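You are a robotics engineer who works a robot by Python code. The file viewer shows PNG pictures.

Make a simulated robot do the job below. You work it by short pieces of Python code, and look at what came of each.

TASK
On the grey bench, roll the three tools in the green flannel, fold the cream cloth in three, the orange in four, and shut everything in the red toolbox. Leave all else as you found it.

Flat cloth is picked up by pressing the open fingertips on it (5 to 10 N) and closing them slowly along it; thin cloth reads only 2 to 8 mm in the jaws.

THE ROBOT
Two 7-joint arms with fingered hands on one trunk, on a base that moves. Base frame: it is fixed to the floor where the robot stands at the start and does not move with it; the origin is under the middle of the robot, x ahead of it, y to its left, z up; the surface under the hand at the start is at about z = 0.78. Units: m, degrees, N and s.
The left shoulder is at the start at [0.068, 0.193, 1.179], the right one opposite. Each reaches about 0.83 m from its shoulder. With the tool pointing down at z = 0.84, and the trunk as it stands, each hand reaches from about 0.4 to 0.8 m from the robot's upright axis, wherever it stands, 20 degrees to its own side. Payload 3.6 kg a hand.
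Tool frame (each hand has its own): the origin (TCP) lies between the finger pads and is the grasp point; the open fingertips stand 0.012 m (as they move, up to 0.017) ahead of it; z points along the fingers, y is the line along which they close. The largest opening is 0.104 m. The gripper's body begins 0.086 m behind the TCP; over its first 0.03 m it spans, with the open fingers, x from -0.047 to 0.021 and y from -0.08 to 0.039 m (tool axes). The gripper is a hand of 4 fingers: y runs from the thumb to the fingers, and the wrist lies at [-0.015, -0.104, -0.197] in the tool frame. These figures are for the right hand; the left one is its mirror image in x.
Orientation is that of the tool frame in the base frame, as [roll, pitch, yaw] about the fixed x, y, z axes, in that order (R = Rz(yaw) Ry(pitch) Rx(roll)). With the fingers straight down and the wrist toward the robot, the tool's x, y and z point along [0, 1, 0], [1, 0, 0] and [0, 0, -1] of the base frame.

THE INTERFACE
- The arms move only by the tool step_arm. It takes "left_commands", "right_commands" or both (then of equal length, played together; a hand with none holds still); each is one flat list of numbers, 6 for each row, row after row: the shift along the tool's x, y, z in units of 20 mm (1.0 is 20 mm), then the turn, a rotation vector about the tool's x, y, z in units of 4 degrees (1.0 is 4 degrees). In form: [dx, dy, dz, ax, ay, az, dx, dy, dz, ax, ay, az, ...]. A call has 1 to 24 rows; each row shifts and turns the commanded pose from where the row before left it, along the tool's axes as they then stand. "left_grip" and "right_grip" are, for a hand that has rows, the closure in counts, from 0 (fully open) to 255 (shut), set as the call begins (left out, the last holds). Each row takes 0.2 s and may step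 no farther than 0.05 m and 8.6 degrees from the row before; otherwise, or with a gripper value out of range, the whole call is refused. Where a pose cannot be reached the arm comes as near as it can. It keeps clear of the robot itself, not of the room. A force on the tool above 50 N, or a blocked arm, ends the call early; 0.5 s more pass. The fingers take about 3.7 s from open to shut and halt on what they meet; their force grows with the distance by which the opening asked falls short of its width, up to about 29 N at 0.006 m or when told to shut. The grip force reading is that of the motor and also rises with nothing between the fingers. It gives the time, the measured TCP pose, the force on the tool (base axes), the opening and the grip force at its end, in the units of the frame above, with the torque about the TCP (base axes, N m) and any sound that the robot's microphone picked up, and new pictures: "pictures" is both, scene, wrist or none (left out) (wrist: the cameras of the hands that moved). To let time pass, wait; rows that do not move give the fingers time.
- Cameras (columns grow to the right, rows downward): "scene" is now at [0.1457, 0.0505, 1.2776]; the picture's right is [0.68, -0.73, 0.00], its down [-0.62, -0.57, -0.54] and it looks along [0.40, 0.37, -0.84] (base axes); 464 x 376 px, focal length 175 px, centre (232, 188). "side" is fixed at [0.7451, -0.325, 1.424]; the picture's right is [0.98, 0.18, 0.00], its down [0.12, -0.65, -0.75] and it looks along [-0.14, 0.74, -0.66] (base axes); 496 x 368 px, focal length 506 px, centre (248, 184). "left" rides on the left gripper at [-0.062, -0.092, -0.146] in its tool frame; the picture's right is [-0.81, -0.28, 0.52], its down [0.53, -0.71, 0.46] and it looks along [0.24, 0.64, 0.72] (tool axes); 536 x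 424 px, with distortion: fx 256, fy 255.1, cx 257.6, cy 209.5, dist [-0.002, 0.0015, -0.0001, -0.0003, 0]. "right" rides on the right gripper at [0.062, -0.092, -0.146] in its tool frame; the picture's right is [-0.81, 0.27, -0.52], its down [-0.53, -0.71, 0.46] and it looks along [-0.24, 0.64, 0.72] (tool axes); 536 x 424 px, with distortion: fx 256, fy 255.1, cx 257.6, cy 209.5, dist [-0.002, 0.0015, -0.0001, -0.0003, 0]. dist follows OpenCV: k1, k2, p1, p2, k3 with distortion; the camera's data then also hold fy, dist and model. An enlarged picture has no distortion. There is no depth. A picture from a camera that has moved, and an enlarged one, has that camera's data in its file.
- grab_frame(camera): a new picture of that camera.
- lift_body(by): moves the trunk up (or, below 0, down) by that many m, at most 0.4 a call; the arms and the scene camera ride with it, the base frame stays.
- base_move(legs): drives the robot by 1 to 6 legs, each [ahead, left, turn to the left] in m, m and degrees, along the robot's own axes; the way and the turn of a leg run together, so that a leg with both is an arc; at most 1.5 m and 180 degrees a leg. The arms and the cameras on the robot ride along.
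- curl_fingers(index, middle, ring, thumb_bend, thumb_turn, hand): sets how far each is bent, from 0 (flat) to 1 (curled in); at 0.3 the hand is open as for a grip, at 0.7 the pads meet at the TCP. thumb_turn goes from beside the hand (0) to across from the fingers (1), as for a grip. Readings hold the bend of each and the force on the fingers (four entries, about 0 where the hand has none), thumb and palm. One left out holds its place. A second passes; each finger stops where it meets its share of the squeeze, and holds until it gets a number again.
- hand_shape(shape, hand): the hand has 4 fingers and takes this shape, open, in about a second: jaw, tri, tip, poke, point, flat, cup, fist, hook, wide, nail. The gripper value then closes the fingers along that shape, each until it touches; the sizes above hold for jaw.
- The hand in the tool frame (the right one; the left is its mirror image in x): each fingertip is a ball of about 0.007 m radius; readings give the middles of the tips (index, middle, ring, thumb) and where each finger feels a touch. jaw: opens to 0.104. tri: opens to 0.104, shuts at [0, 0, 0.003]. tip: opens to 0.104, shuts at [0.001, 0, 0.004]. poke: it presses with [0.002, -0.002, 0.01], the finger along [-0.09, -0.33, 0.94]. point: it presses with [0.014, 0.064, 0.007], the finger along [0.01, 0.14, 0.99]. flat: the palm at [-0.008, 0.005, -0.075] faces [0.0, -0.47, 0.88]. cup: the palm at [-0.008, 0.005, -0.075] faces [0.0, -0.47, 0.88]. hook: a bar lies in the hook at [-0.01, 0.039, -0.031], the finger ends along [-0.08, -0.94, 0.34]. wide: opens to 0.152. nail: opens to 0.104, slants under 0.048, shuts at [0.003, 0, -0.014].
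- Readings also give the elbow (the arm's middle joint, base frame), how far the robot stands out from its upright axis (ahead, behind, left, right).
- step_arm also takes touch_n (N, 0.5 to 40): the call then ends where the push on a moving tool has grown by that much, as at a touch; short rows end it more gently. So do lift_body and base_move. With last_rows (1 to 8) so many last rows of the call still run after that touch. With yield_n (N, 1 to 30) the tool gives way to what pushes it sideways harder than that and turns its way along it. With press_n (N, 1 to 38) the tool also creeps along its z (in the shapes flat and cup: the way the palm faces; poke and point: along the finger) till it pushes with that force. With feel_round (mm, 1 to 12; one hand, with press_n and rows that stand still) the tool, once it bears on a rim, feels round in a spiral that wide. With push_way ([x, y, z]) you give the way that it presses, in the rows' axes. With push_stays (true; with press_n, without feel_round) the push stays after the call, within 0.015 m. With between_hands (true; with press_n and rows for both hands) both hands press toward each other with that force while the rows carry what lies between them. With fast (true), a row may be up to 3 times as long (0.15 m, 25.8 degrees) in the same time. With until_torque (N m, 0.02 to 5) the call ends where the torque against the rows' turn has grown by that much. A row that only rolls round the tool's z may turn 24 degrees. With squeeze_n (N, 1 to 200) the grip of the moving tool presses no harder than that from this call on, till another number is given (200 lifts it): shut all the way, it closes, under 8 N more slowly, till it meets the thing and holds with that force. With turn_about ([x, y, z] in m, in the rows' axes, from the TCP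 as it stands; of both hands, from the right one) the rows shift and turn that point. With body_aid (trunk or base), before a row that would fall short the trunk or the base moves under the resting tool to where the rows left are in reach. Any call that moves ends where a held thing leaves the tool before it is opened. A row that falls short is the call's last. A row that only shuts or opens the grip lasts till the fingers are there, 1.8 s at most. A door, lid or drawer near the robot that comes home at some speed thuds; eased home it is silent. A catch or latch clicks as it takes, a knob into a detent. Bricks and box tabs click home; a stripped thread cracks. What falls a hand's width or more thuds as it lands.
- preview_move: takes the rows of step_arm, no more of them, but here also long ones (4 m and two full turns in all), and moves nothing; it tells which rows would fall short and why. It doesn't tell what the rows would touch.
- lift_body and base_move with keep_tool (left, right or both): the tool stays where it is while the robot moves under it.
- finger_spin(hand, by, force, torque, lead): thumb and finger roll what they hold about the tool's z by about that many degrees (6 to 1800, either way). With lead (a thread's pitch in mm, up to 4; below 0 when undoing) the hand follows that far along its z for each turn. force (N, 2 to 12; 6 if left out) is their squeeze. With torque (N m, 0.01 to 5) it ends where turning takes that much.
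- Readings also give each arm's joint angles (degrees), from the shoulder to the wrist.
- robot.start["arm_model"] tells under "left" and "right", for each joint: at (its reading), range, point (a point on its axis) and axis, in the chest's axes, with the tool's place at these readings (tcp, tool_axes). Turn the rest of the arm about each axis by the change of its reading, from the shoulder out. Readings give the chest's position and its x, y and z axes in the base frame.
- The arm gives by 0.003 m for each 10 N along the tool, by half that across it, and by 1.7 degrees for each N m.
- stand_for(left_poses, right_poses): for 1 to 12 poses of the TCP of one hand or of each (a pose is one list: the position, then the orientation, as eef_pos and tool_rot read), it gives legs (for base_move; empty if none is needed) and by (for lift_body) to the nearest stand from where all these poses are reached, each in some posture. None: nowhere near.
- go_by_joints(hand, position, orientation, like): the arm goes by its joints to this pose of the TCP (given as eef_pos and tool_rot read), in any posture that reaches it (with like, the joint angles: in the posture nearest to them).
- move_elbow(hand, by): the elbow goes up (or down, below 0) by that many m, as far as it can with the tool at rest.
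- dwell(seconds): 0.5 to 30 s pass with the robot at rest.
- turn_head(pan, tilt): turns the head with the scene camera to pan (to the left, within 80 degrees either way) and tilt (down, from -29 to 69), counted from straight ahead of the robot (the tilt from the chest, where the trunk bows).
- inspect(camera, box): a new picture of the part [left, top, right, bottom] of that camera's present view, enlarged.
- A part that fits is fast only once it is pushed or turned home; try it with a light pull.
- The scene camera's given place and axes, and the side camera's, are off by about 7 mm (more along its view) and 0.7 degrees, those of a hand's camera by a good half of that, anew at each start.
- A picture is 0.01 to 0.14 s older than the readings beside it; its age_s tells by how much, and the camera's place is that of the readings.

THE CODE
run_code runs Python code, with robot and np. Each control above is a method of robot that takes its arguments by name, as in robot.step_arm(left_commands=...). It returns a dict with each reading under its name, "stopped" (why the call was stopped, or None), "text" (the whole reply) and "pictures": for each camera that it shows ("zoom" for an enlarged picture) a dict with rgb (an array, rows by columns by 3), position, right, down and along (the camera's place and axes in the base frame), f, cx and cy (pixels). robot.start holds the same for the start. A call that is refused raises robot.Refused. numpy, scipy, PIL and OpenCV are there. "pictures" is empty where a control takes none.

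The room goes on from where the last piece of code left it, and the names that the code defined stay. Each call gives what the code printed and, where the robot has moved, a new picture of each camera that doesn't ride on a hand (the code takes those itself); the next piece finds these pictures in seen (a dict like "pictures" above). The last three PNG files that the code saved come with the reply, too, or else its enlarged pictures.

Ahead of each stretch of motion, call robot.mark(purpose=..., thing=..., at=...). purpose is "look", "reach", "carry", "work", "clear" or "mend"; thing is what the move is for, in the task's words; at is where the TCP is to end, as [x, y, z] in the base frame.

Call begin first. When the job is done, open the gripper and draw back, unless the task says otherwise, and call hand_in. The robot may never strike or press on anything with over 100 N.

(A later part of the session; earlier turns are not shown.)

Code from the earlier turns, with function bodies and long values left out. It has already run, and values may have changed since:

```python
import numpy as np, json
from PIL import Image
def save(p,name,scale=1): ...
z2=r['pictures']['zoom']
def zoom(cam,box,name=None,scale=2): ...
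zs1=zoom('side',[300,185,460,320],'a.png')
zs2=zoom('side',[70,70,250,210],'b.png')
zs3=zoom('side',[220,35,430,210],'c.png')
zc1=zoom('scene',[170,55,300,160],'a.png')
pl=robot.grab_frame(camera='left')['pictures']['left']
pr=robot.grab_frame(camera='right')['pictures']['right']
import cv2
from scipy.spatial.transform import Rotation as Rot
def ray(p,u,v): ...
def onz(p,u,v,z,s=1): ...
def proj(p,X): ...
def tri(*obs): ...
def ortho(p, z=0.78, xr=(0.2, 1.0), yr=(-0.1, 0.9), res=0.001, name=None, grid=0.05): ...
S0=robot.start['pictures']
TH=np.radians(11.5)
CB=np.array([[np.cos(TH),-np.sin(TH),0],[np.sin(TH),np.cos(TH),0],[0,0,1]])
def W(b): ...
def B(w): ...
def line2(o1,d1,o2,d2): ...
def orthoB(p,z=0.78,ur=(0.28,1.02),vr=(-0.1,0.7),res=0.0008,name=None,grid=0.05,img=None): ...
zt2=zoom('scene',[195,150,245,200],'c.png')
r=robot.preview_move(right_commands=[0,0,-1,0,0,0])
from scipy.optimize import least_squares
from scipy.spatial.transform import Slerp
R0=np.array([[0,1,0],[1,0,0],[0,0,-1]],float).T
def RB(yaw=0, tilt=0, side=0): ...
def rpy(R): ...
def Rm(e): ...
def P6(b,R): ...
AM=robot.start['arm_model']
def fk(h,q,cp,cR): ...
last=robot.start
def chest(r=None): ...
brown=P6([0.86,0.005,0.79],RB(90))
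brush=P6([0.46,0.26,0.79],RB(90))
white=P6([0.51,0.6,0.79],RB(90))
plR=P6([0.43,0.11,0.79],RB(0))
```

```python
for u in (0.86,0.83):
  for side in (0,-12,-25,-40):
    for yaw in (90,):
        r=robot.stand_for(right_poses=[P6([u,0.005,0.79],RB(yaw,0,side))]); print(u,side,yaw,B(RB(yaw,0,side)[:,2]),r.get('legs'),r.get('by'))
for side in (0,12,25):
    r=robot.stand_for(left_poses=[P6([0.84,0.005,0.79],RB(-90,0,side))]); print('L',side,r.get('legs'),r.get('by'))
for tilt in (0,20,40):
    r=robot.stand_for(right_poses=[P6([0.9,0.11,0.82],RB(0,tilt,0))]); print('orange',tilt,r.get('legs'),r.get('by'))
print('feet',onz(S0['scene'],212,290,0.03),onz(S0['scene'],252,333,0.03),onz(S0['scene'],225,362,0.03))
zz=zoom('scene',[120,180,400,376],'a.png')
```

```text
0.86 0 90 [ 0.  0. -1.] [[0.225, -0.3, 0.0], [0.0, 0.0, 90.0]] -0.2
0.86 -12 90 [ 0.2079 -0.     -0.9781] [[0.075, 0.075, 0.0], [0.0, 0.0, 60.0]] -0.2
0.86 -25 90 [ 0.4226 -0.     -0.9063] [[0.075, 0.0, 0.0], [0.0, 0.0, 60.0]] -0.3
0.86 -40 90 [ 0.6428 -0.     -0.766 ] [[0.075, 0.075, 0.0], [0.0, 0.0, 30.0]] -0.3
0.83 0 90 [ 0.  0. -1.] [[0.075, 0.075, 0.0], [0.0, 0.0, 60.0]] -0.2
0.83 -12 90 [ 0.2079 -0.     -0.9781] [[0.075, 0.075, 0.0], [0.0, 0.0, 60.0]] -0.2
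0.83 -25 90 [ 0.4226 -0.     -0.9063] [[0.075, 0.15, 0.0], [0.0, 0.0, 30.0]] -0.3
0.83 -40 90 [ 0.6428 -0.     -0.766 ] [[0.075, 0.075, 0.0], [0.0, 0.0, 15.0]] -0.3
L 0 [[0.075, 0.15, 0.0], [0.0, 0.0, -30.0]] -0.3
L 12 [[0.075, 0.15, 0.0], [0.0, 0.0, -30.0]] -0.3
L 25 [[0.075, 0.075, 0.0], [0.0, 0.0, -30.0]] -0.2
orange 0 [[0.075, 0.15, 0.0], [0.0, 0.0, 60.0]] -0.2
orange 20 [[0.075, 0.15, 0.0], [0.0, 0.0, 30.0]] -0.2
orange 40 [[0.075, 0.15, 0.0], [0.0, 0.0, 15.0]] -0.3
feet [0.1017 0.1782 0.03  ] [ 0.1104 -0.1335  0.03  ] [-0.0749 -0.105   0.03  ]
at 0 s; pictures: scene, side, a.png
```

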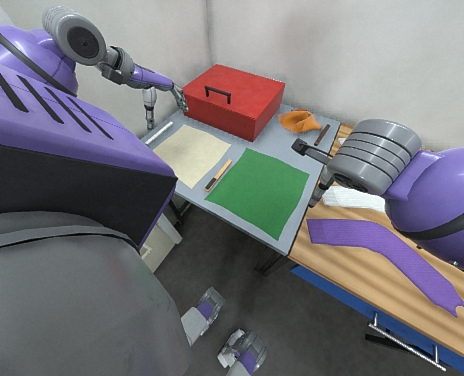

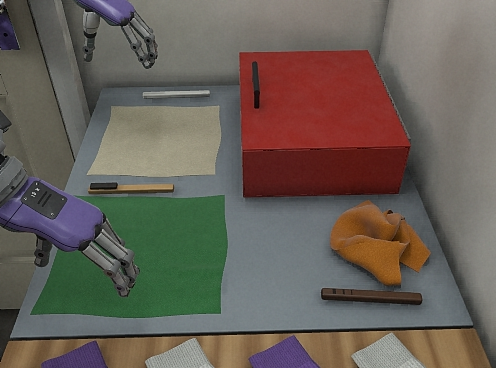

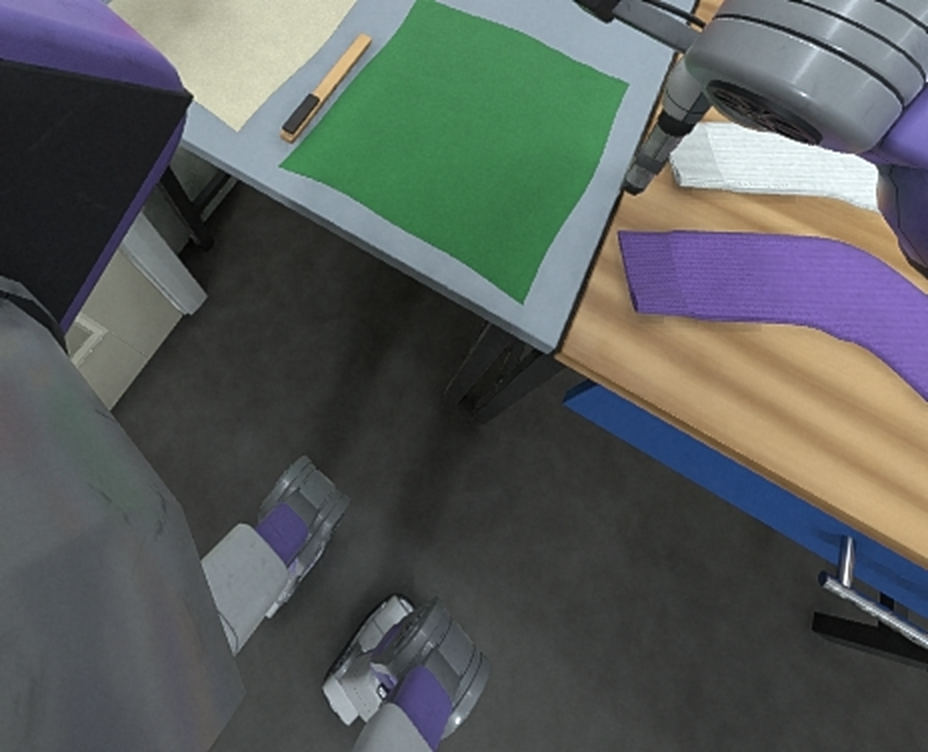

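```python
def pose(h,r=None):
    r=r or last; return np.array(r[h+'_eef_pos']),Rm(r[h+'_tool_rot'])
def poseB(h):
    p,R=pose(h); return B(p),R
def status(r=None,hands=('left','right')):
    r=r or last
    print('t',r.get('t'),'stopped:',r.get('stopped'), 'sound:',r.get('sound'))
    for h in hands:
        p,R=pose(h,r)
        print(' ',h,'B',B(p),'y',B(R[:,1]).round(2),'z',B(R[:,2]).round(2),'F',B(r[h+'_contact_force']).round(1),'w',r[h+'_width'],'gf',r[h+'_finger_force'],'ff',r.get(h+'_finger forces'))
        print('      q',r[h+'_joint angles'],'elbow',B(r[h+'_elbow']).round(3))
def upd(r,show=True,hands=('left','right')):
    global last
    if 'left_eef_pos' in r: last=r
    if show: status(r,hands)
    return r
def dense(start,wps,blend=0.03,n=400):
    # start=(p,R) base ; wps=[(bench xyz,R or None)] -> dense smoothed path
    P=[start[0]];Rs=[start[1]]
    for b,R in wps:
        P.append(W(b) if b is not None else P[-1]); Rs.append(R if R is not None else Rs[-1])
    P=np.array(P);RR=Rot.from_matrix(np.array(Rs))
    seg=[max(np.linalg.norm(P[i+1]-P[i]),(RR[i].inv()*RR[i+1]).magnitude()*0.28,1e-5) for i in range(len(P)-1)]
    s=np.r_[0,np.cumsum(seg)];ss=np.linspace(0,s[-1],n)
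    Pd=np.stack([np.interp(ss,s,P[:,k]) for k in range(3)],1)
    Q=Slerp(s,RR)(np.clip(ss,0,s[-1])).as_quat()
    for i in range(1,n):
        if Q[i]@Q[i-1]<0:Q[i]*=-1
    k=int(min(blend/(s[-1]/n),n//3))
    if k>1 and len(wps)>1:
        ker=np.hanning(2*k+1);ker/=ker.sum()
        def sm(A):
            Ap=np.r_[2*A[0]-A[k:0:-1],A,2*A[-1]-A[-2:-k-2:-1]]
            return np.stack([np.convolve(Ap[:,j],ker,'valid') for j in range(A.shape[1])],1)
        Pd=sm(Pd);Q=sm(Q)
    return Pd,Q,s[-1]
def ease(n):
    m=min(3,max(1,n//3)); w=np.ones(n)
    for i in range(m):
        w[i]=w[-1-i]=(i+1)/(m+1)
    return np.r_[0,np.cumsum(w)]/w.sum()
def sample(d,n):
    Pd,Q,L=d; f=ease(n)*(len(Pd)-1); ix=np.arange(len(Pd))
    P=np.stack([np.interp(f,ix,Pd[:,k]) for k in range(3)],1)
    q=np.stack([np.interp(f,ix,Q[:,k]) for k in range(4)],1)
    return P,Rot.from_quat(q).as_matrix()
def torows(P,R):
    rows=[]
    for i in range(len(P)-1):
        rows.append(np.r_[R[i].T@(P[i+1]-P[i])/0.02,np.degrees(Rot.from_matrix(R[i].T@R[i+1]).as_rotvec())/4])
    return np.array(rows)
def plan(left=None,right=None,step=0.035,deg=7.5,blend=0.03,nmin=1,starts=None):
    D={h:dense((starts or {}).get(h) or pose(h),w,blend) for h,w in(('left',left),('right',right)) if w is not None}
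    n=nmin
    while True:
        rows={h:torows(*sample(d,n)) for h,d in D.items()}
        if all(np.linalg.norm(r[:,:3],axis=1).max()*0.02<=step and np.linalg.norm(r[:,3:],axis=1).max()*4<=deg for r in rows.values()): return rows
        n+=1
def prev(left=None,right=None,**k):
    rows=plan(left,right,**k); n=len(next(iter(rows.values())))
    if n>24:
        k=dict(k);k.update(step=1,deg=90,nmin=24); rows=plan(left,right,**k)
    r=robot.preview_move(**{h+'_commands':v.ravel().tolist() for h,v in rows.items()}); print(n,'rows:',r['text']); return r
def move(left=None,right=None,step=0.035,deg=7.5,blend=0.03,nmin=1,lg=None,rg=None,show=True,hold=0,starts=None,**kw):
    rows=plan(left,right,step,deg,blend,nmin,starts)
    if hold: rows={h:np.r_[v,np.zeros((hold,6))] for h,v in rows.items()}
    n=len(next(iter(rows.values()))); ch=int(np.ceil(n/24)); idx=np.array_split(np.arange(n),ch)
    for j,ii in enumerate(idx):
        a={h+'_commands':v[ii].ravel().tolist() for h,v in rows.items()}
        if j==0:
            if lg is not None:a['left_grip']=int(lg)
            if rg is not None:a['right_grip']=int(rg)
        r=robot.step_arm(**a,**kw); upd(r,False)
        if r['stopped']: break
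    if show: print(n,'rows'); status(r,tuple(rows.keys()))
    return r
def G(w): return int(round(255*(1-w/0.104)))
def mark(purpose,thing,b): robot.mark(purpose=purpose,thing=thing,at=W(b).round(4).tolist())
def ik(h,p,R,q0,cp=None,cR=None,w=0.002):
    if cp is None: cp,cR=chest()
    rg=np.array(AM[h]['range'])
    def f(q):
        a,Rr,_=fk(h,q,cp,cR); return np.r_[(a-p)*10,Rot.from_matrix(R.T@Rr).as_rotvec()*2,np.radians(q-q0)*w]
    s=least_squares(f,np.clip(q0,rg[:,0]+1.01,rg[:,1]-1.01),bounds=(rg[:,0]+1,rg[:,1]-1))
    return s.x,np.linalg.norm(s.fun[:6])
prev(left=[([0.51,0.585,0.87],RB(90)),([0.51,0.6,0.79],RB(90))])
prev(left=[([0.51,0.585,0.87],RB(90)),([0.51,0.6,0.79],RB(90)),([0.51,0.58,0.86],RB(90)),([0.45,0.13,0.83],RB(0))],right=[([0.45,-0.2,0.93],RB(0))])
q,e=ik('left',W([0.51,0.6,0.79]),RB(90),np.array(last['left_joint angles']));print(q,e,B(fk('left',q,*chest())[2]))
```

```text
19 rows: every row is in reach
left fingertips at the last pose, as now bent (base frame): [[0.374, 0.748, 0.787], [0.357, 0.745, 0.786], [0.341, 0.743, 0.79], [0.392, 0.632, 0.788]]
35 rows: every row is in reach
left fingertips at the last pose, as now bent (base frame): [[0.472, 0.223, 0.827], [0.47, 0.239, 0.826], [0.468, 0.256, 0.83], [0.357, 0.205, 0.828]]
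right fingertips at the last pose, as now bent (base frame): [[0.536, -0.089, 0.927], [0.541, -0.106, 0.926], [0.544, -0.122, 0.93], [0.423, -0.119, 0.928]]
[ 40.5025  47.6763  15.0546  63.9537   4.2567 -83.3324  73.2662] 1.1106961802939589e-05 [[0.0915 0.1085 1.1794]
 [0.105  0.1752 1.1794]
 [0.1331 0.2401 1.118 ]
 [0.2249 0.3914 0.9869]
 [0.3088 0.4372 0.9717]
 [0.4951 0.4956 0.9873]
 [0.495  0.5287 0.9433]]
at 0 s; pictures: scene, side
```

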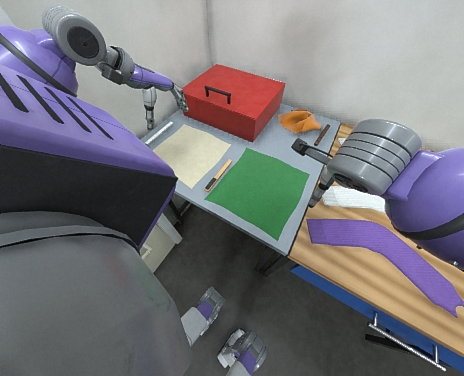

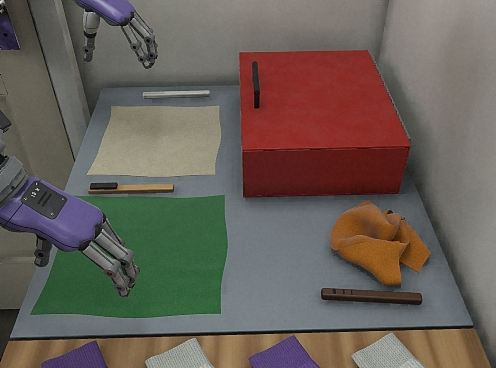

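```python
def czoom(cam,X,half=20):
    base={'side':S0['side'],'scene':curpic.get('scene'),'left':curpic.get('left'),'right':curpic.get('right')}[cam]
    u,v=proj(base,X); H,Wd=base['rgb'].shape[:2]; hw=half*Wd/H
    l=float(np.clip(u-hw,0,Wd-2*hw));t=float(np.clip(v-half,0,H-2*half))
    return zoom(cam,[l,t,l+2*hw,t+2*half])
curpic={'scene':S0['scene'],'left':pl,'right':pr}
man={'gBL':dict(side=(zs2,836,657,2),scene=(zc1,547,661,2),left=(pl,674,304,2)),
'gBR':dict(side=(S0['side'],221,313.5,1),scene=(z2,349,223,1),left=(pl,924,84,2),right=(pr,398,371,2)),
'gFR':dict(side=(S0['side'],31,314,1),scene=(z2,291,341,1)),
'gFL':dict(scene=(z2,159,267,1),left=(pl,1039,569,2)),
'cBL':dict(side=(zs2,808,188,2),scene=(zc1,102,495,2)),
'cBR':dict(side=(zs2,786,550,2),scene=(zc1,437,641,2),left=(pl,633,364,2)),
'cFR':dict(side=(zs2,110,552,2),scene=(zt2,40,586,2),left=(pl,915,625,2)),
'bTFR':dict(side=(zs3,148,481,2),scene=(zc1,612,457,2),left=(pl,608,180,2)),
'bTBR':dict(side=(zs3,855,466,2),scene=(zc1,825,201,2),left=(pl,464,112,2)),
'bTBL':dict(side=(zs3,678,64,2),scene=(zc1,331,65,2)),
'sock1':dict(side=(S0['side'],97,340,1),scene=(z2,341,302,1),right=(pr,398,632,2)),
'sock2':dict(side=(S0['side'],194,337,1),right=(pr,444,429,2)),
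'sock3':dict(side=(S0['side'],294,335,1),right=(pr,472,299,2)),
'sock4':dict(side=(S0['side'],392,333,1),right=(pr,493,210,2)),
'ora':dict(side=(zs1,434,82,2),scene=(zc1,768,427,2),right=(pr,217,28,2))}
tiles=[];OBS=[]
for n,d in man.items():
    for cam,(p,u,v,s) in d.items():
        o,dd=ray(p,u/s,v/s); X=o+dd
        z=czoom(cam,X,half=32); uv=proj(z,X)
        g=cv2.GaussianBlur(np.asarray(z['rgb']).astype(np.float32),(0,0),1.5)
        u0,v0=uv.astype(int); pad=cv2.copyMakeBorder(np.asarray(z['rgb']).astype(np.uint8),50,50,50,50,0)
        t=pad[v0+50-30:v0+50+30,u0+50-30:u0+50+30]; t=cv2.resize(t,(150,150),interpolation=cv2.INTER_CUBIC)
        cv2.drawMarker(t,(75,75),(255,0,255),cv2.MARKER_CROSS,9,1); cv2.putText(t,'%d %s %s'%(len(OBS),n,cam),(2,12),0,0.4,(255,255,0),1)
        tiles.append(t); OBS.append([n,cam,z,u0,v0])
def sheet(tiles,nc,name):
    while len(tiles)%nc: tiles=tiles+[np.zeros_like(tiles[0])]
    Image.fromarray(np.vstack([np.hstack(tiles[i:i+nc]) for i in range(0,len(tiles),nc)])).save(name)
sheet(tiles,7,'a.png')
def tipsW(h,r=None):
    r=r or last; p,R=pose(h,r); return p+np.array(r[h+'_fingertips'])@R.T
def tipsheet(pairs,name):
    T=[];out=[]
    for cam,h,i in pairs:
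        X=tipsW(h)[i]; z=czoom(cam,X,half=32); uv=proj(z,X); im=np.asarray(z['rgb']).astype(np.uint8).copy()
        for Xk in tipsW(h):
            a=proj(z,Xk); rad=z['f']*0.007/((Xk-z['position'])@z['along'])
            cv2.circle(im,tuple(a.round().astype(int).tolist()),int(rad),(255,0,255),1)
        u0,v0=uv.astype(int); pad=cv2.copyMakeBorder(im,200,200,200,200,0)
        t=cv2.resize(pad[v0+100:v0+300,u0+100:u0+300],(400,400),interpolation=cv2.INTER_CUBIC); cv2.putText(t,'%s %s %d'%(cam,h,i),(2,14),0,0.5,(255,255,0),1)
        T.append(t);out.append((cam,z,X,u0,v0))
    sheet(T,3,name); return out
TP=tipsheet([('side','right',3),('side','right',2),('side','left',3),('side','left',0),('left','left',3),('left','left',0),('right','right',3),('right','right',0),('scene','left',3)],'b.png')
```

```text
at 0 s; pictures: a.png, b.png
```

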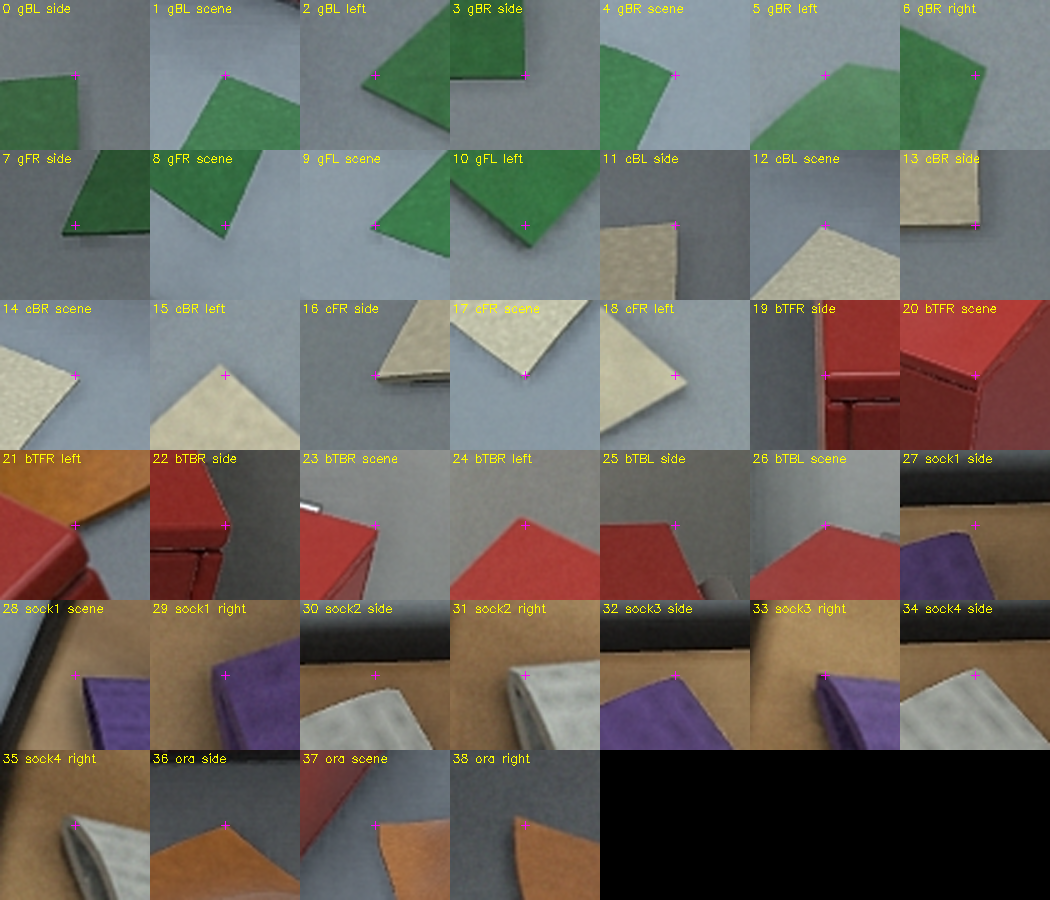

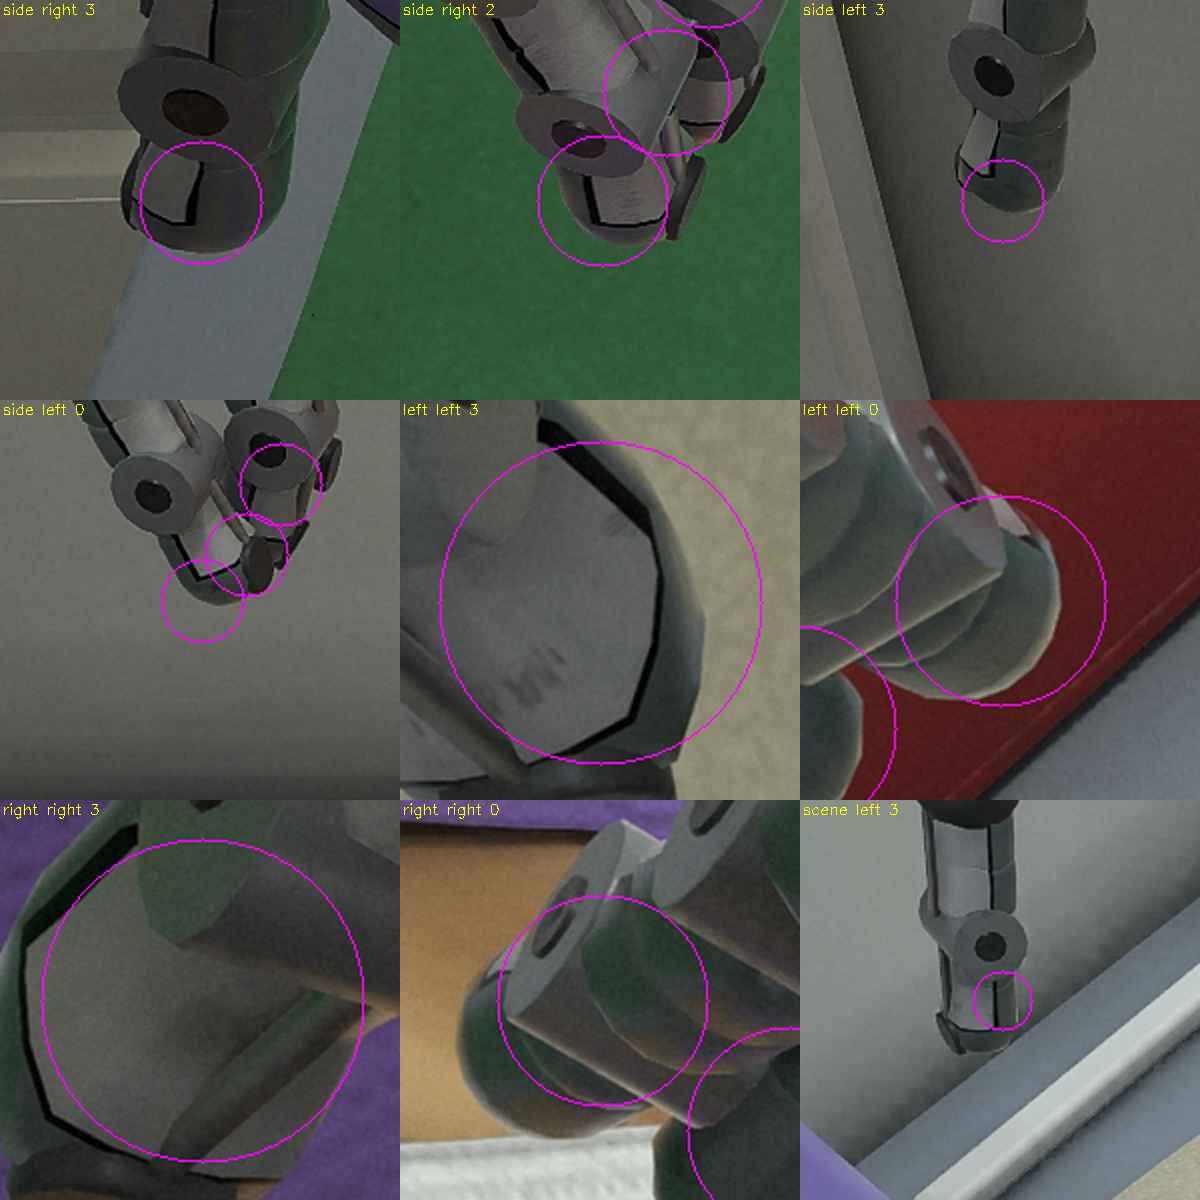

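```python
cor=[(3,0),(2,0),(-14,11),(0,1),(-2,-1),(22,-12),(12,-7),(-13,8),(-1,13),(-5,4),(6,21),(2,-2),(-1,1),(4,1),(5,4),(-4,-10),(1,3),(1,1),(13,7),(1,-1),(3,3),(-3,5),(4,2),(3,5),(-3,-8),(-7,-2),(0,-1),(-9,7),(9,2),(-11,-8),(21,13),(-14,-7),(5,2),(-6,-1),(2,-6),(-7,-9),(1,-1),(4,0),(-9,-8)]
OB=[(n,cam,z,u+c[0]/2.5,v+c[1]/2.5) for (n,cam,z,u,v),c in zip(OBS,cor)]
tc=[(5,-10),(20,-17),(12,-30),(18,-34),(-40,10),(-40,0),(-10,0),(-40,35),(-20,20)]
KN=[(cam,z,X,u+c[0]/2,v+c[1]/2,0.0015) for (cam,z,X,u,v),c in zip(TP,tc)]
CAMS=['side','scene','left','right']; CAL={c:np.zeros(6) for c in CAMS}
def fix(p,cam,c=None):
    c=CAL[cam] if c is None else c
    M=np.array([p['right'],p['down'],p['along']]).T; M2=M@Rot.from_rotvec(c[3:]).as_matrix()
    q=dict(p); q.update(position=np.array(p['position'])+M@c[:3],right=M2[:,0],down=M2[:,1],along=M2[:,2]); return q
ZT=0.78
def calibrate(zt_sig=0.003):
    names=sorted({o[0] for o in OB})
    X0=np.array([tri(*[(z,u,v,1) for n,c,z,u,v in OB if n==nm])[0] for nm in names])
    def f(x):
        C={c:x[6*i:6*i+6] for i,c in enumerate(CAMS)}; X=x[24:-1].reshape(-1,3); zt=x[-1]; r=[]
        for n,cam,z,u,v in OB:
            o,d=ray(fix(z,cam,C[cam]),u,v); e=X[names.index(n)]-o; r+=list(np.cross(e,d)/0.0008)
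        for cam,z,Xk,u,v,sg in KN:
            o,d=ray(fix(z,cam,C[cam]),u,v); r+=list(np.cross(Xk-o,d)/sg)
        for c in CAMS:
            k=1 if c in('side','scene') else 0.6
            r+=list(C[c][:3]/(np.array([0.004,0.004,0.006])*k))+list(C[c][3:]/(np.radians(0.45)*k))
        for i,n in enumerate(names):
            if n[0] in 'gc': r.append((X[i,2]-zt-0.0015)/0.0005)
        r.append((zt-ZT)/zt_sig)
        return np.array(r)
    s=least_squares(f,np.r_[np.zeros(24),X0.ravel(),ZT],x_scale=0.003)
    for i,c in enumerate(CAMS): CAL[c]=s.x[6*i:6*i+6]; print(c,CAL[c][:3]*1000,np.degrees(CAL[c][3:]))
    print('rms',np.sqrt(np.mean(s.fun**2)),'zt',s.x[-1])
    return {n:B(x) for n,x in zip(names,s.x[24:-1].reshape(-1,3))}
PT=calibrate()
for n,x in PT.items(): print(n,x)
def look(cam,box=None,name=None,scale=2):
    if box is None: p=robot.grab_frame(camera=cam)['pictures'][cam]
    else: p=zoom(cam,box)
    if name: save(p,name,scale)
    return fix(p,cam)
def boxfor(cam,ur,vr,zs=(0.78,0.82),m=4):
    p=look(cam); X=W([[u,v,z] for u in ur for v in vr for z in zs]); uv=proj(p,X); H,Wd=p['rgb'].shape[:2]
    return [float(max(0,uv[:,0].min()-m)),float(max(0,uv[:,1].min()-m)),float(min(Wd,uv[:,0].max()+m)),float(min(H,uv[:,1].max()+m))]
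def top(cam,ur,vr,z=0.782,name=None,grid=0.02,px=800):
    p=look(cam,boxfor(cam,ur,vr,(z,z+0.001))); res=max(ur[1]-ur[0],vr[1]-vr[0])/px
    return orthoB(p,z,ur,vr,res,name,grid)
a=[top(c,(0.41,0.61),(0.55,0.65),0.79,px=700) for c in('side','scene','left')]
Image.fromarray(np.hstack(a)).save('a.png')
a=[top(c,(0.35,0.55),(0.21,0.31),0.79,px=700) for c in('side','scene','left')]
Image.fromarray(np.hstack(a)).save('b.png')
a=[top(c,(0.76,0.96),(-0.05,0.05),0.79,px=700) for c in('side','scene','right')]
Image.fromarray(np.hstack(a)).save('c.png')
```

```text
side [-1.531   1.6383  7.0044] [-0.2077 -0.1639  0.2695]
scene [ 2.2266 -2.4075 -2.2261] [0.1418 0.2989 0.1244]
left [ 1.6665 -0.2315 -0.1093] [-0.0847  0.0814 -0.175 ]
right [ 1.5698 -1.4058 -4.479 ] [0.2939 0.0407 0.1094]
rms 0.2743001156729977 zt 0.7792928222155273
bTBL [0.9511 0.5887 0.8932]
bTBR [0.9534 0.2281 0.894 ]
bTFR [0.6644 0.2261 0.8942]
cBL [0.6133 0.5435 0.7809]
cBR [0.6109 0.2946 0.7808]
cFR [0.3587 0.2996 0.7809]
gBL [0.6302 0.2354 0.7807]
gBR [ 0.6286 -0.0252  0.7808]
gFL [0.3472 0.2412 0.7808]
gFR [ 0.3457 -0.0202  0.7808]
ora [0.8952 0.2139 0.7814]
sock1 [ 0.4538 -0.0674  0.7832]
sock2 [ 0.5935 -0.0663  0.7832]
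sock3 [ 0.7336 -0.0653  0.7831]
sock4 [ 0.8731 -0.0645  0.7838]
at 0 s; pictures: a.png, b.png, c.png
```

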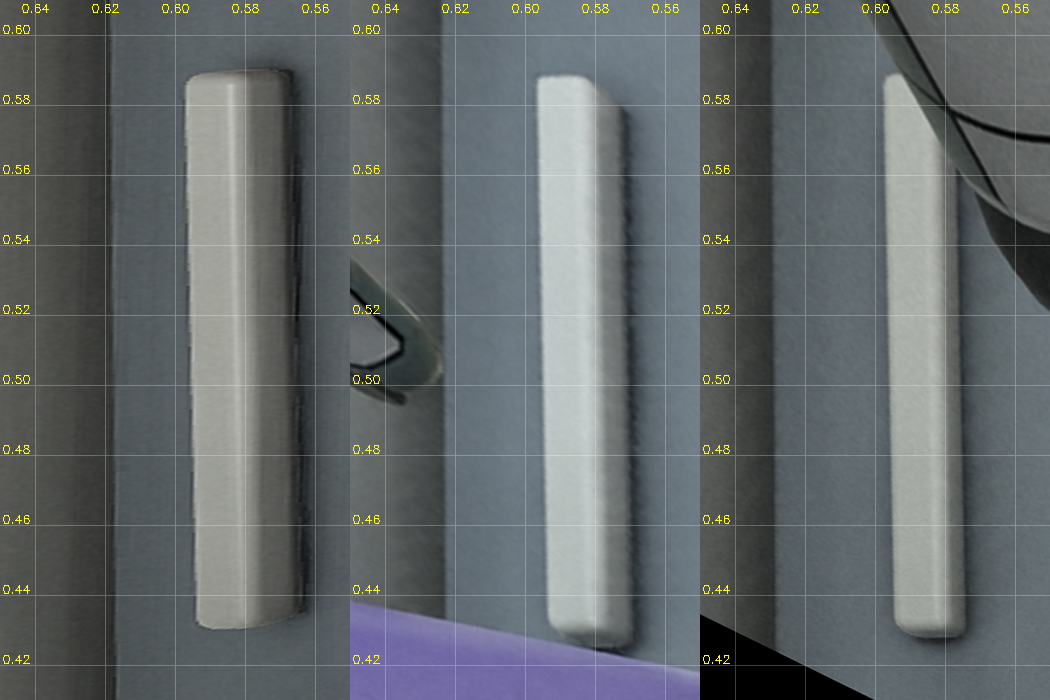

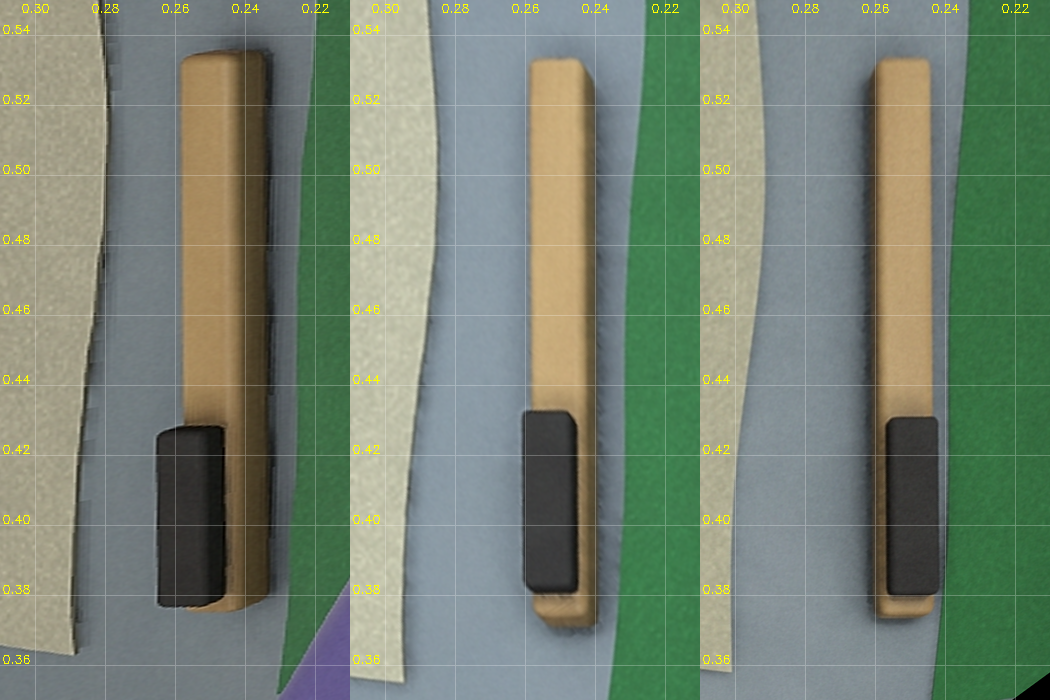

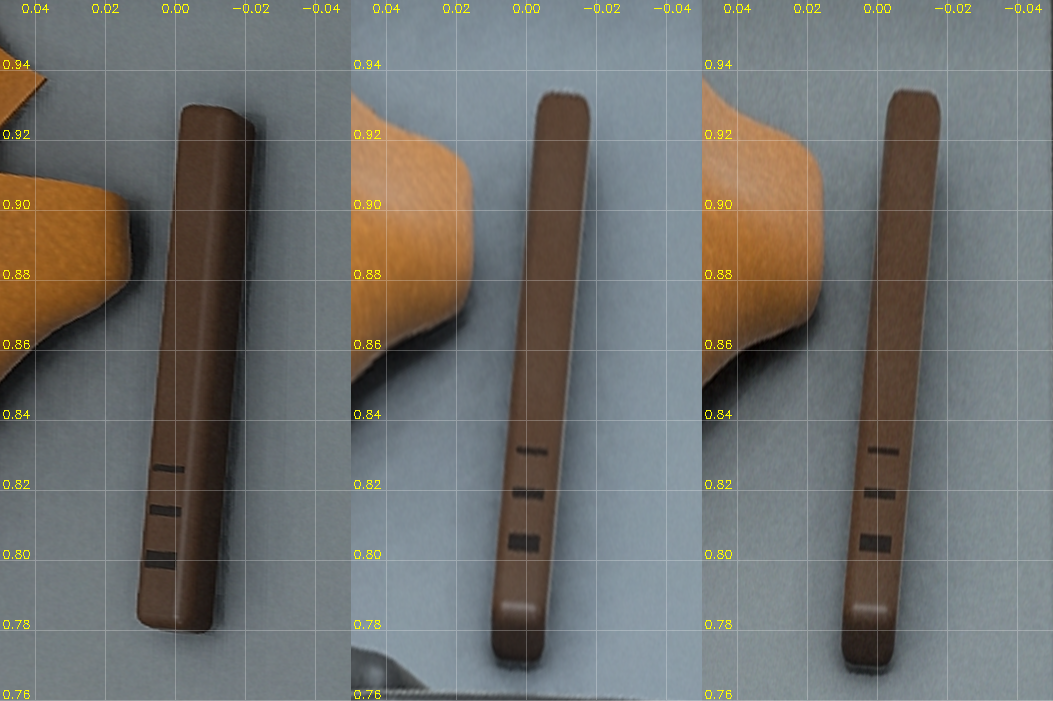

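```python
print('room corner',B(line2(*ray(fix(zs3,'side'),730/2,50/2),*ray(fix(zc1,'scene'),296/2,40/2))))
mark('reach','white tool',[0.51,0.586,0.795])
r=move(left=[([0.50,0.545,0.885],RB(80)),([0.51,0.585,0.83],RB(91))],lg=G(0.038))
print(r['text'])
look('left',None,'a.png')
look('side',[110,20,250,125],'b.png');
```

```text
room corner [0.9977 0.651  0.8695]
18 rows
t 4.0 stopped: None sound: None
  left B [0.51   0.5849 0.8299] y [-0.02  1.   -0.  ] z [ 0. -0. -1.] F [0.1 0.2 0.4] w 0.0367 gf 0.1 ff [0.0, 0.0, 0.0, 0.1, 0.0, 0.0]
      q [-39.5, 105.9, 25.1, 72.2, 69.3, -60.5, 114.1] elbow [0.262 0.446 1.193]
t: 4.0
left_eef_pos: [0.3832, 0.6748, 0.8299]
left_tool_rot: [-179.8, 0.1, -167.3]
left_contact_force: [0.1, 0.2, 0.4]
left_torque: [-0.05, 0.01, 0.0]
left_width: 0.0367
left_finger_force: 0.1
left_shape: jaw
left_bend: [0.56, 0.56, 0.55, 0.56, 1.0]
left_finger forces: [0.0, 0.0, 0.0, 0.1, 0.0, 0.0]
left_fingertips: [[-0.0058, 0.0247, 0.0036], [0.0104, 0.0256, 0.0029], [0.027, 0.0272, 0.0001], [0.0006, -0.0265, 0.0031]]
left_joint angles: [-39.5, 105.9, 25.1, 72.2, 69.3, -60.5, 114.1]
left_elbow: [0.168, 0.4891, 1.193]
right_eef_pos: [0.4689, 0.0397, 0.9279]
right_tool_rot: [180.0, 0.0, 90.0]
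right_contact_force: [0.1, 0.2, -0.1]
right_torque: [-0.02, 0.0, -0.02]
right_width: 0.1037
right_finger_force: 0.1
right_shape: jaw
right_bend: [0.3, 0.3, 0.3, 0.3, 0.97]
right_finger forces: [0.1, 0.0, 0.0, 0.0, 0.1, 0.1]
right_fingertips: [[0.006, 0.0582, 0.0027], [-0.0103, 0.0593, 0.0039], [-0.0277, 0.0596, -0.0001], [0.0006, -0.0589, 0.0018]]
right_joint angles: [103.1, 18.5, -86.2, 115.2, -139.6, 97.4, -88.5]
right_elbow: [0.364, -0.264, 1.106]
left joints allow a turn about the tool's z of: [70.0, -40.0]
trunk travel left (down, up): [-0.412, 0.124]
robot x, y, heading: [-0.0015, 0.0001, 0.0]
stands out: [0.54, 0.26, 0.74, 0.32]
chest position: [0.0504, -0.0, 1.1881]
chest axes: [[0.8889, 0.0, -0.458], [0.0, 1.0, 0.0], [0.458, 0.0, 0.8889]]
head pan, tilt: [42.9, 57.2]
at 4 s; pictures: scene, side, a.png, b.png
```

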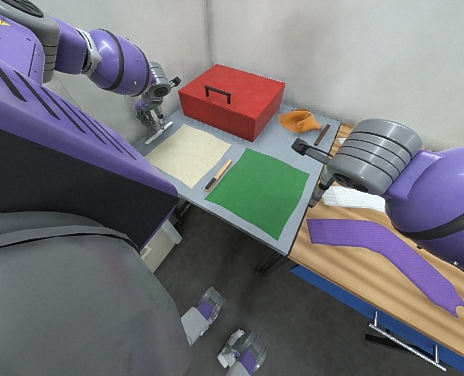

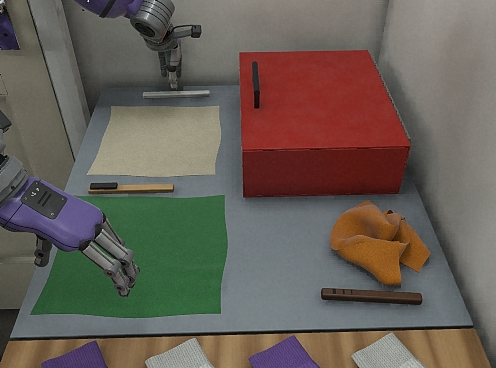

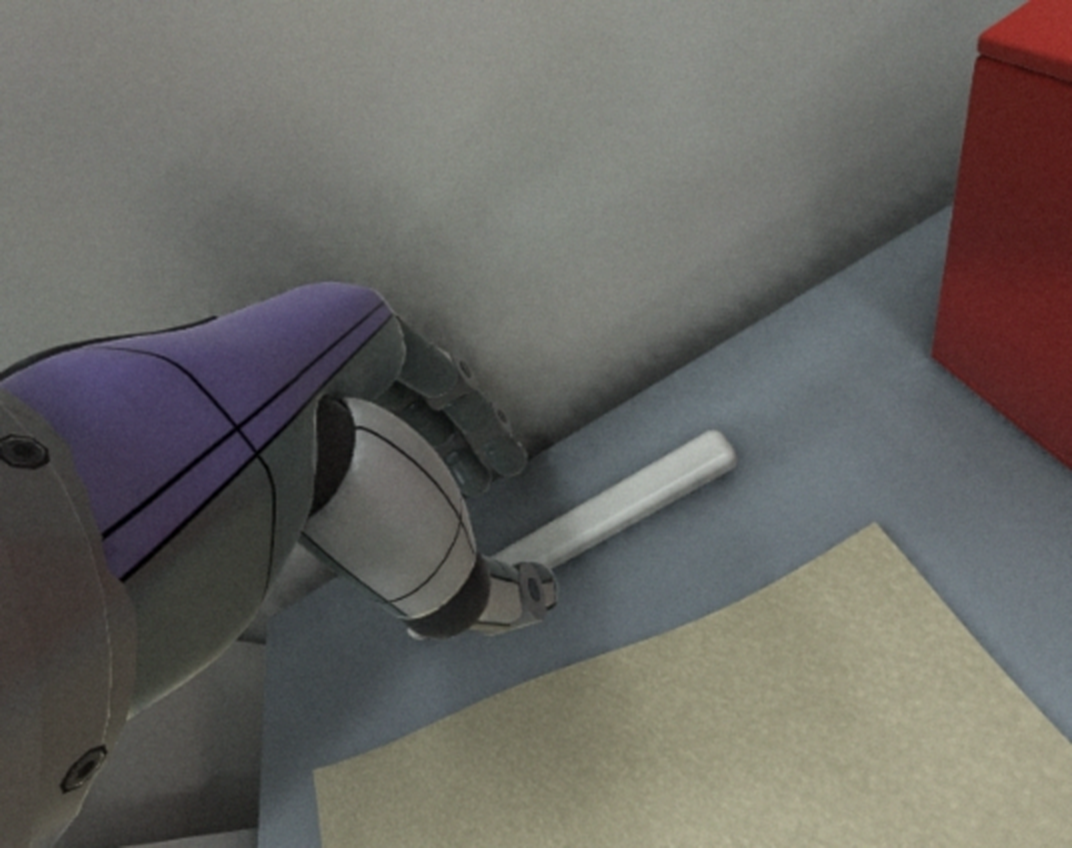

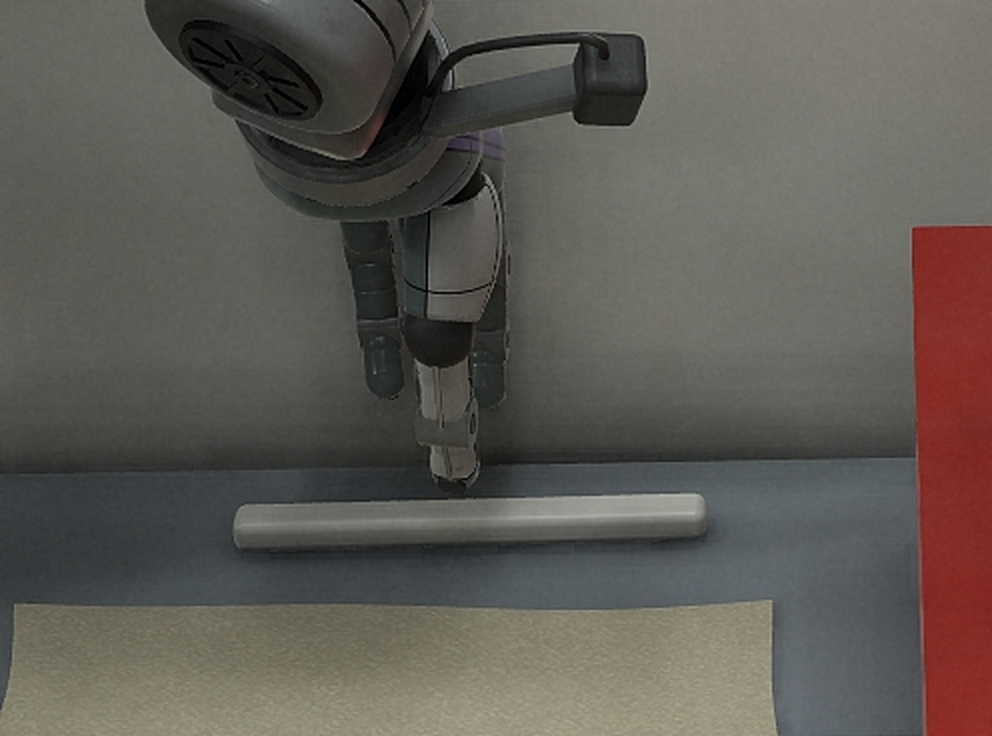

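```python
r=move(left=[([0.51,0.586,0.786],RB(91))],step=0.008,touch_n=2.0,last_rows=None) if False else None
rows=plan(left=[([0.51,0.586,0.786],RB(91))],step=0.008)['left']
r=upd(robot.step_arm(left_commands=rows.ravel().tolist(),touch_n=2.0),hands=('left',))
print(B(tipsW('left')))
```

```text
t 6.5 stopped: stopped in row 8 (left hand): the force on the tool changed by as much as was asked; the commanded pose now lies on the row's line, as far along as the tool got sound: None
  left B [0.5105 0.5856 0.7931] y [-0.02  1.    0.  ] z [ 0.  0. -1.] F [0.  0.1 0.3] w 0.0382 gf 0.0 ff [0.1, 0.1, 0.0, 0.0, 0.1, 0.0]
      q [-50.0, 110.6, 25.8, 67.5, 72.9, -53.4, 117.5] elbow [0.284 0.432 1.18 ]
[[0.5153 0.611  0.7889]
 [0.4997 0.611  0.7903]
 [0.4831 0.6124 0.793 ]
 [0.5114 0.5587 0.79  ]]
at 7 s; pictures: scene, side
```

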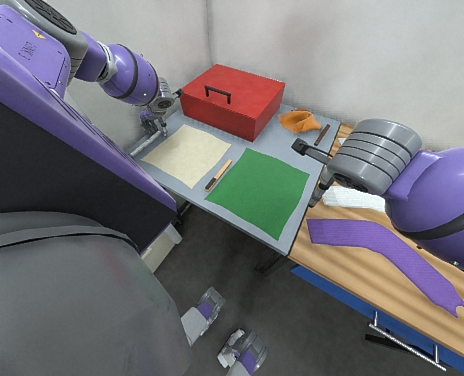

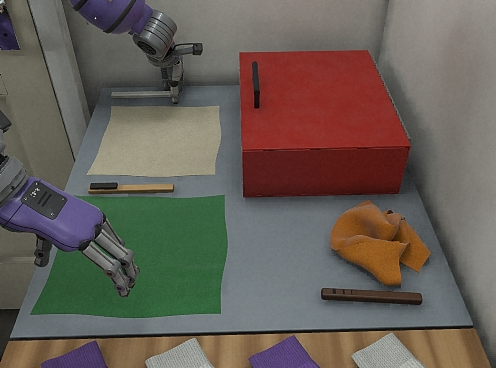

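```python
look('left',None,'a.png')
look('side',[90,20,230,125],'b.png')
look('scene',[110,90,200,170],'c.png');
print(r['text'])
```

```text
t: 6.5
left_eef_pos: [0.3835, 0.6756, 0.7931]
left_tool_rot: [179.8, 0.1, -167.6]
left_contact_force: [0.0, 0.1, 0.3]
left_torque: [-0.03, -0.01, 0.0]
left_width: 0.0382
left_finger_force: 0.0
left_shape: jaw
left_bend: [0.55, 0.56, 0.55, 0.55, 1.0]
left_finger forces: [0.1, 0.1, 0.0, 0.0, 0.1, 0.0]
left_fingertips: [[-0.0052, 0.0253, 0.0043], [0.0104, 0.0256, 0.0029], [0.027, 0.0272, 0.0001], [-0.0005, -0.0269, 0.003]]
left_joint angles: [-50.0, 110.6, 25.8, 67.5, 72.9, -53.4, 117.5]
left_elbow: [0.192, 0.48, 1.18]
right_eef_pos: [0.4688, 0.0395, 0.9278]
right_tool_rot: [180.0, 0.0, 90.0]
right_contact_force: [0.0, -0.1, 0.1]
right_torque: [0.02, 0.01, 0.01]
right_width: 0.1037
right_finger_force: 0.1
right_shape: jaw
right_bend: [0.3, 0.3, 0.3, 0.3, 0.97]
right_finger forces: [0.0, 0.0, 0.0, 0.1, 0.0, 0.1]
right_fingertips: [[0.006, 0.0582, 0.0027], [-0.0103, 0.0593, 0.0039], [-0.0277, 0.0596, -0.0001], [0.0006, -0.0589, 0.0018]]
right_joint angles: [103.1, 18.5, -86.2, 115.2, -139.6, 97.4, -88.5]
right_elbow: [0.364, -0.264, 1.106]
left joints allow a turn about the tool's z of: [60.0, -30.0]
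trunk travel left (down, up): [-0.412, 0.124]
robot x, y, heading: [-0.0015, 0.0001, 0.0]
stands out: [0.54, 0.26, 0.74, 0.32]
chest position: [0.0503, -0.0001, 1.1881]
chest axes: [[0.889, 0.0, -0.458], [0.0, 1.0, 0.0001], [0.458, -0.0001, 0.889]]
head pan, tilt: [42.9, 57.2]
stopped in row 8 (left hand): the force on the tool changed by as much as was asked; the commanded pose now lies on the row's line, as far along as the tool got
at 7 s; pictures: a.png, b.png, c.png
```

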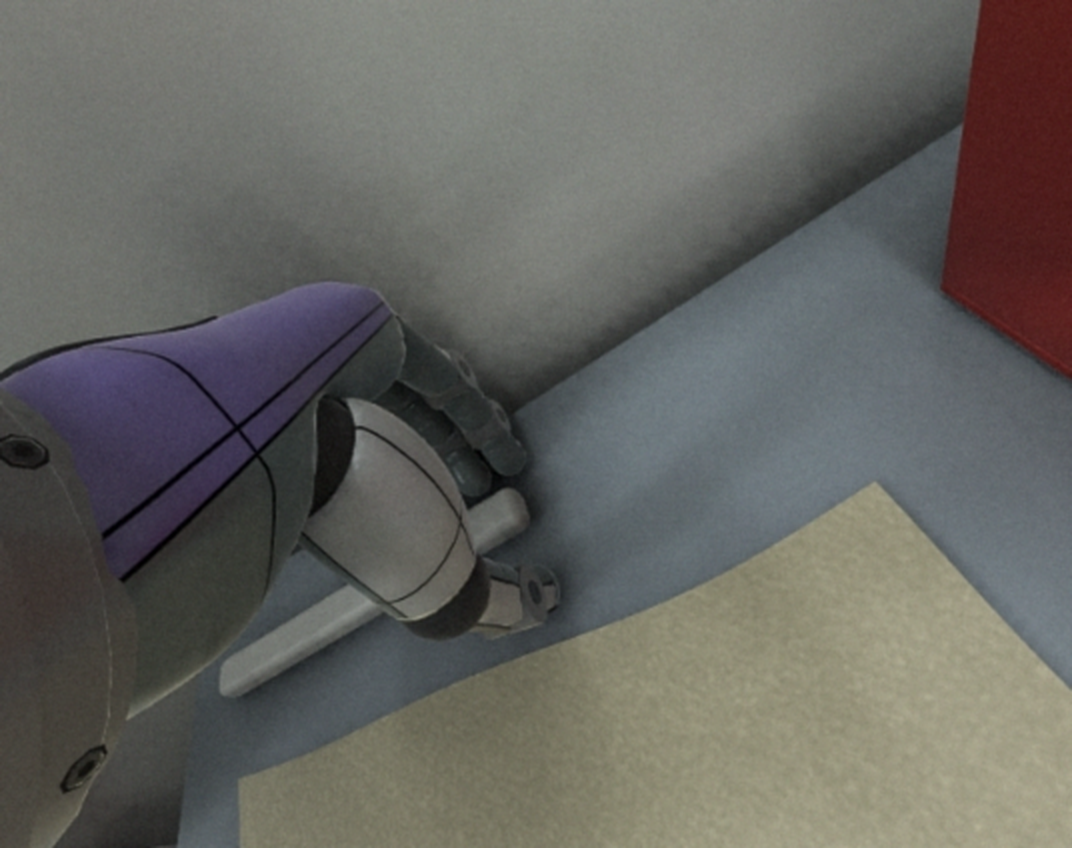

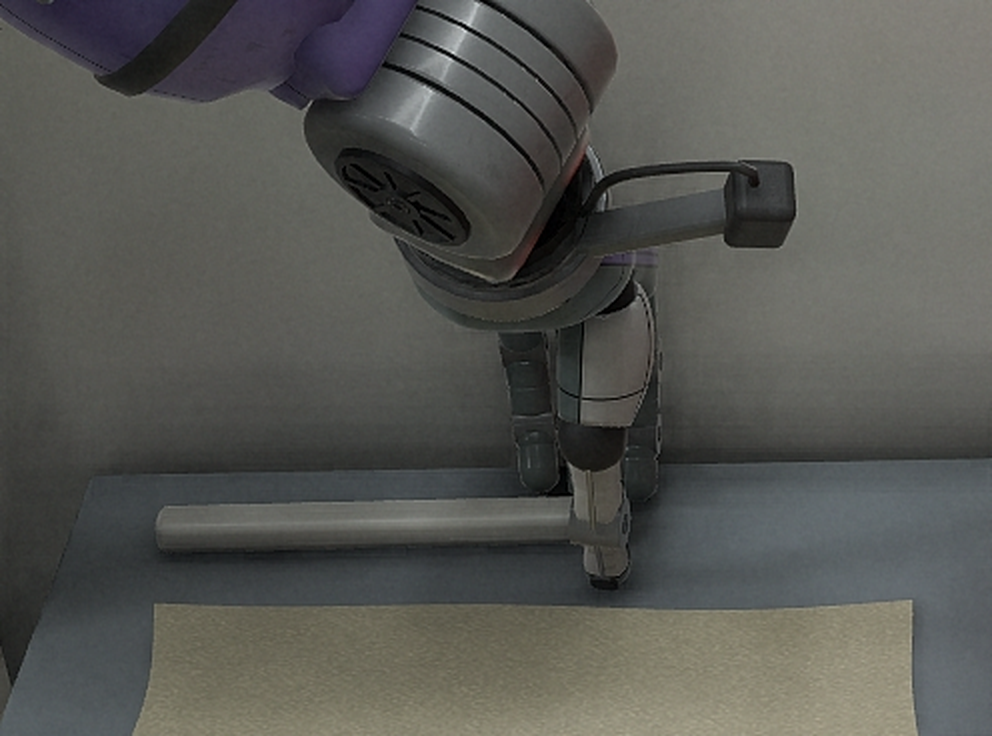

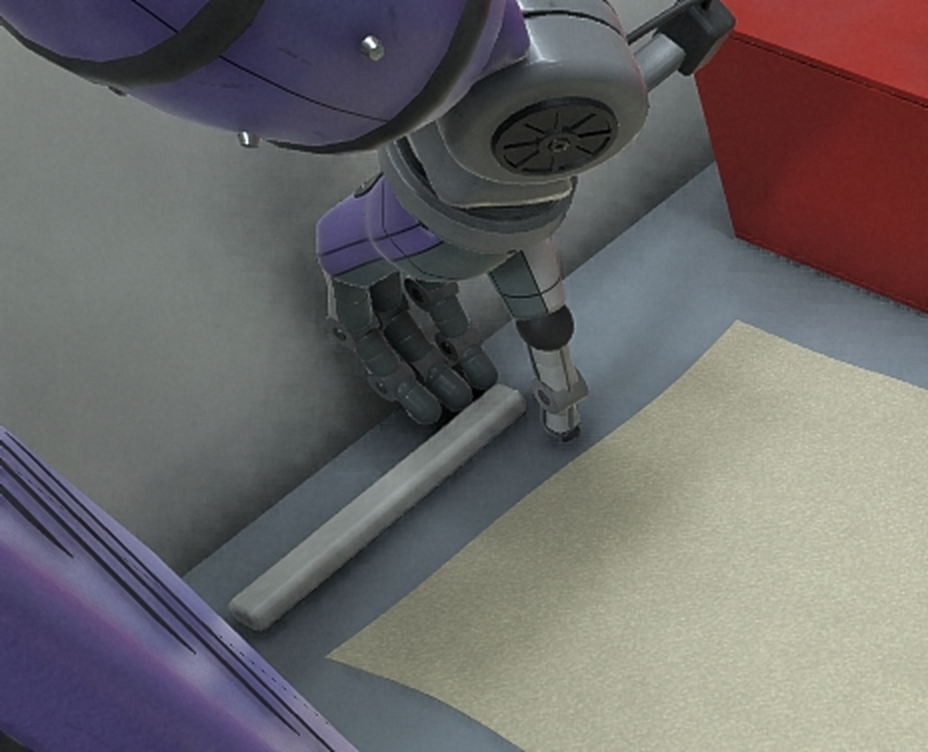

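```python
a=[top(c,(0.33,0.53),(0.54,0.64),0.79,px=700) for c in('side','scene','left')]
Image.fromarray(np.hstack(a)).save('a.png')
prev(left=[([0.435,0.586,0.795],RB(91))])
```

```text
4 rows: every row is in reach
left fingertips at the last pose, as now bent (base frame): [[0.309, 0.688, 0.791], [0.292, 0.684, 0.792], [0.277, 0.682, 0.795], [0.315, 0.635, 0.792]]
at 7 s; pictures: scene, side, a.png
```

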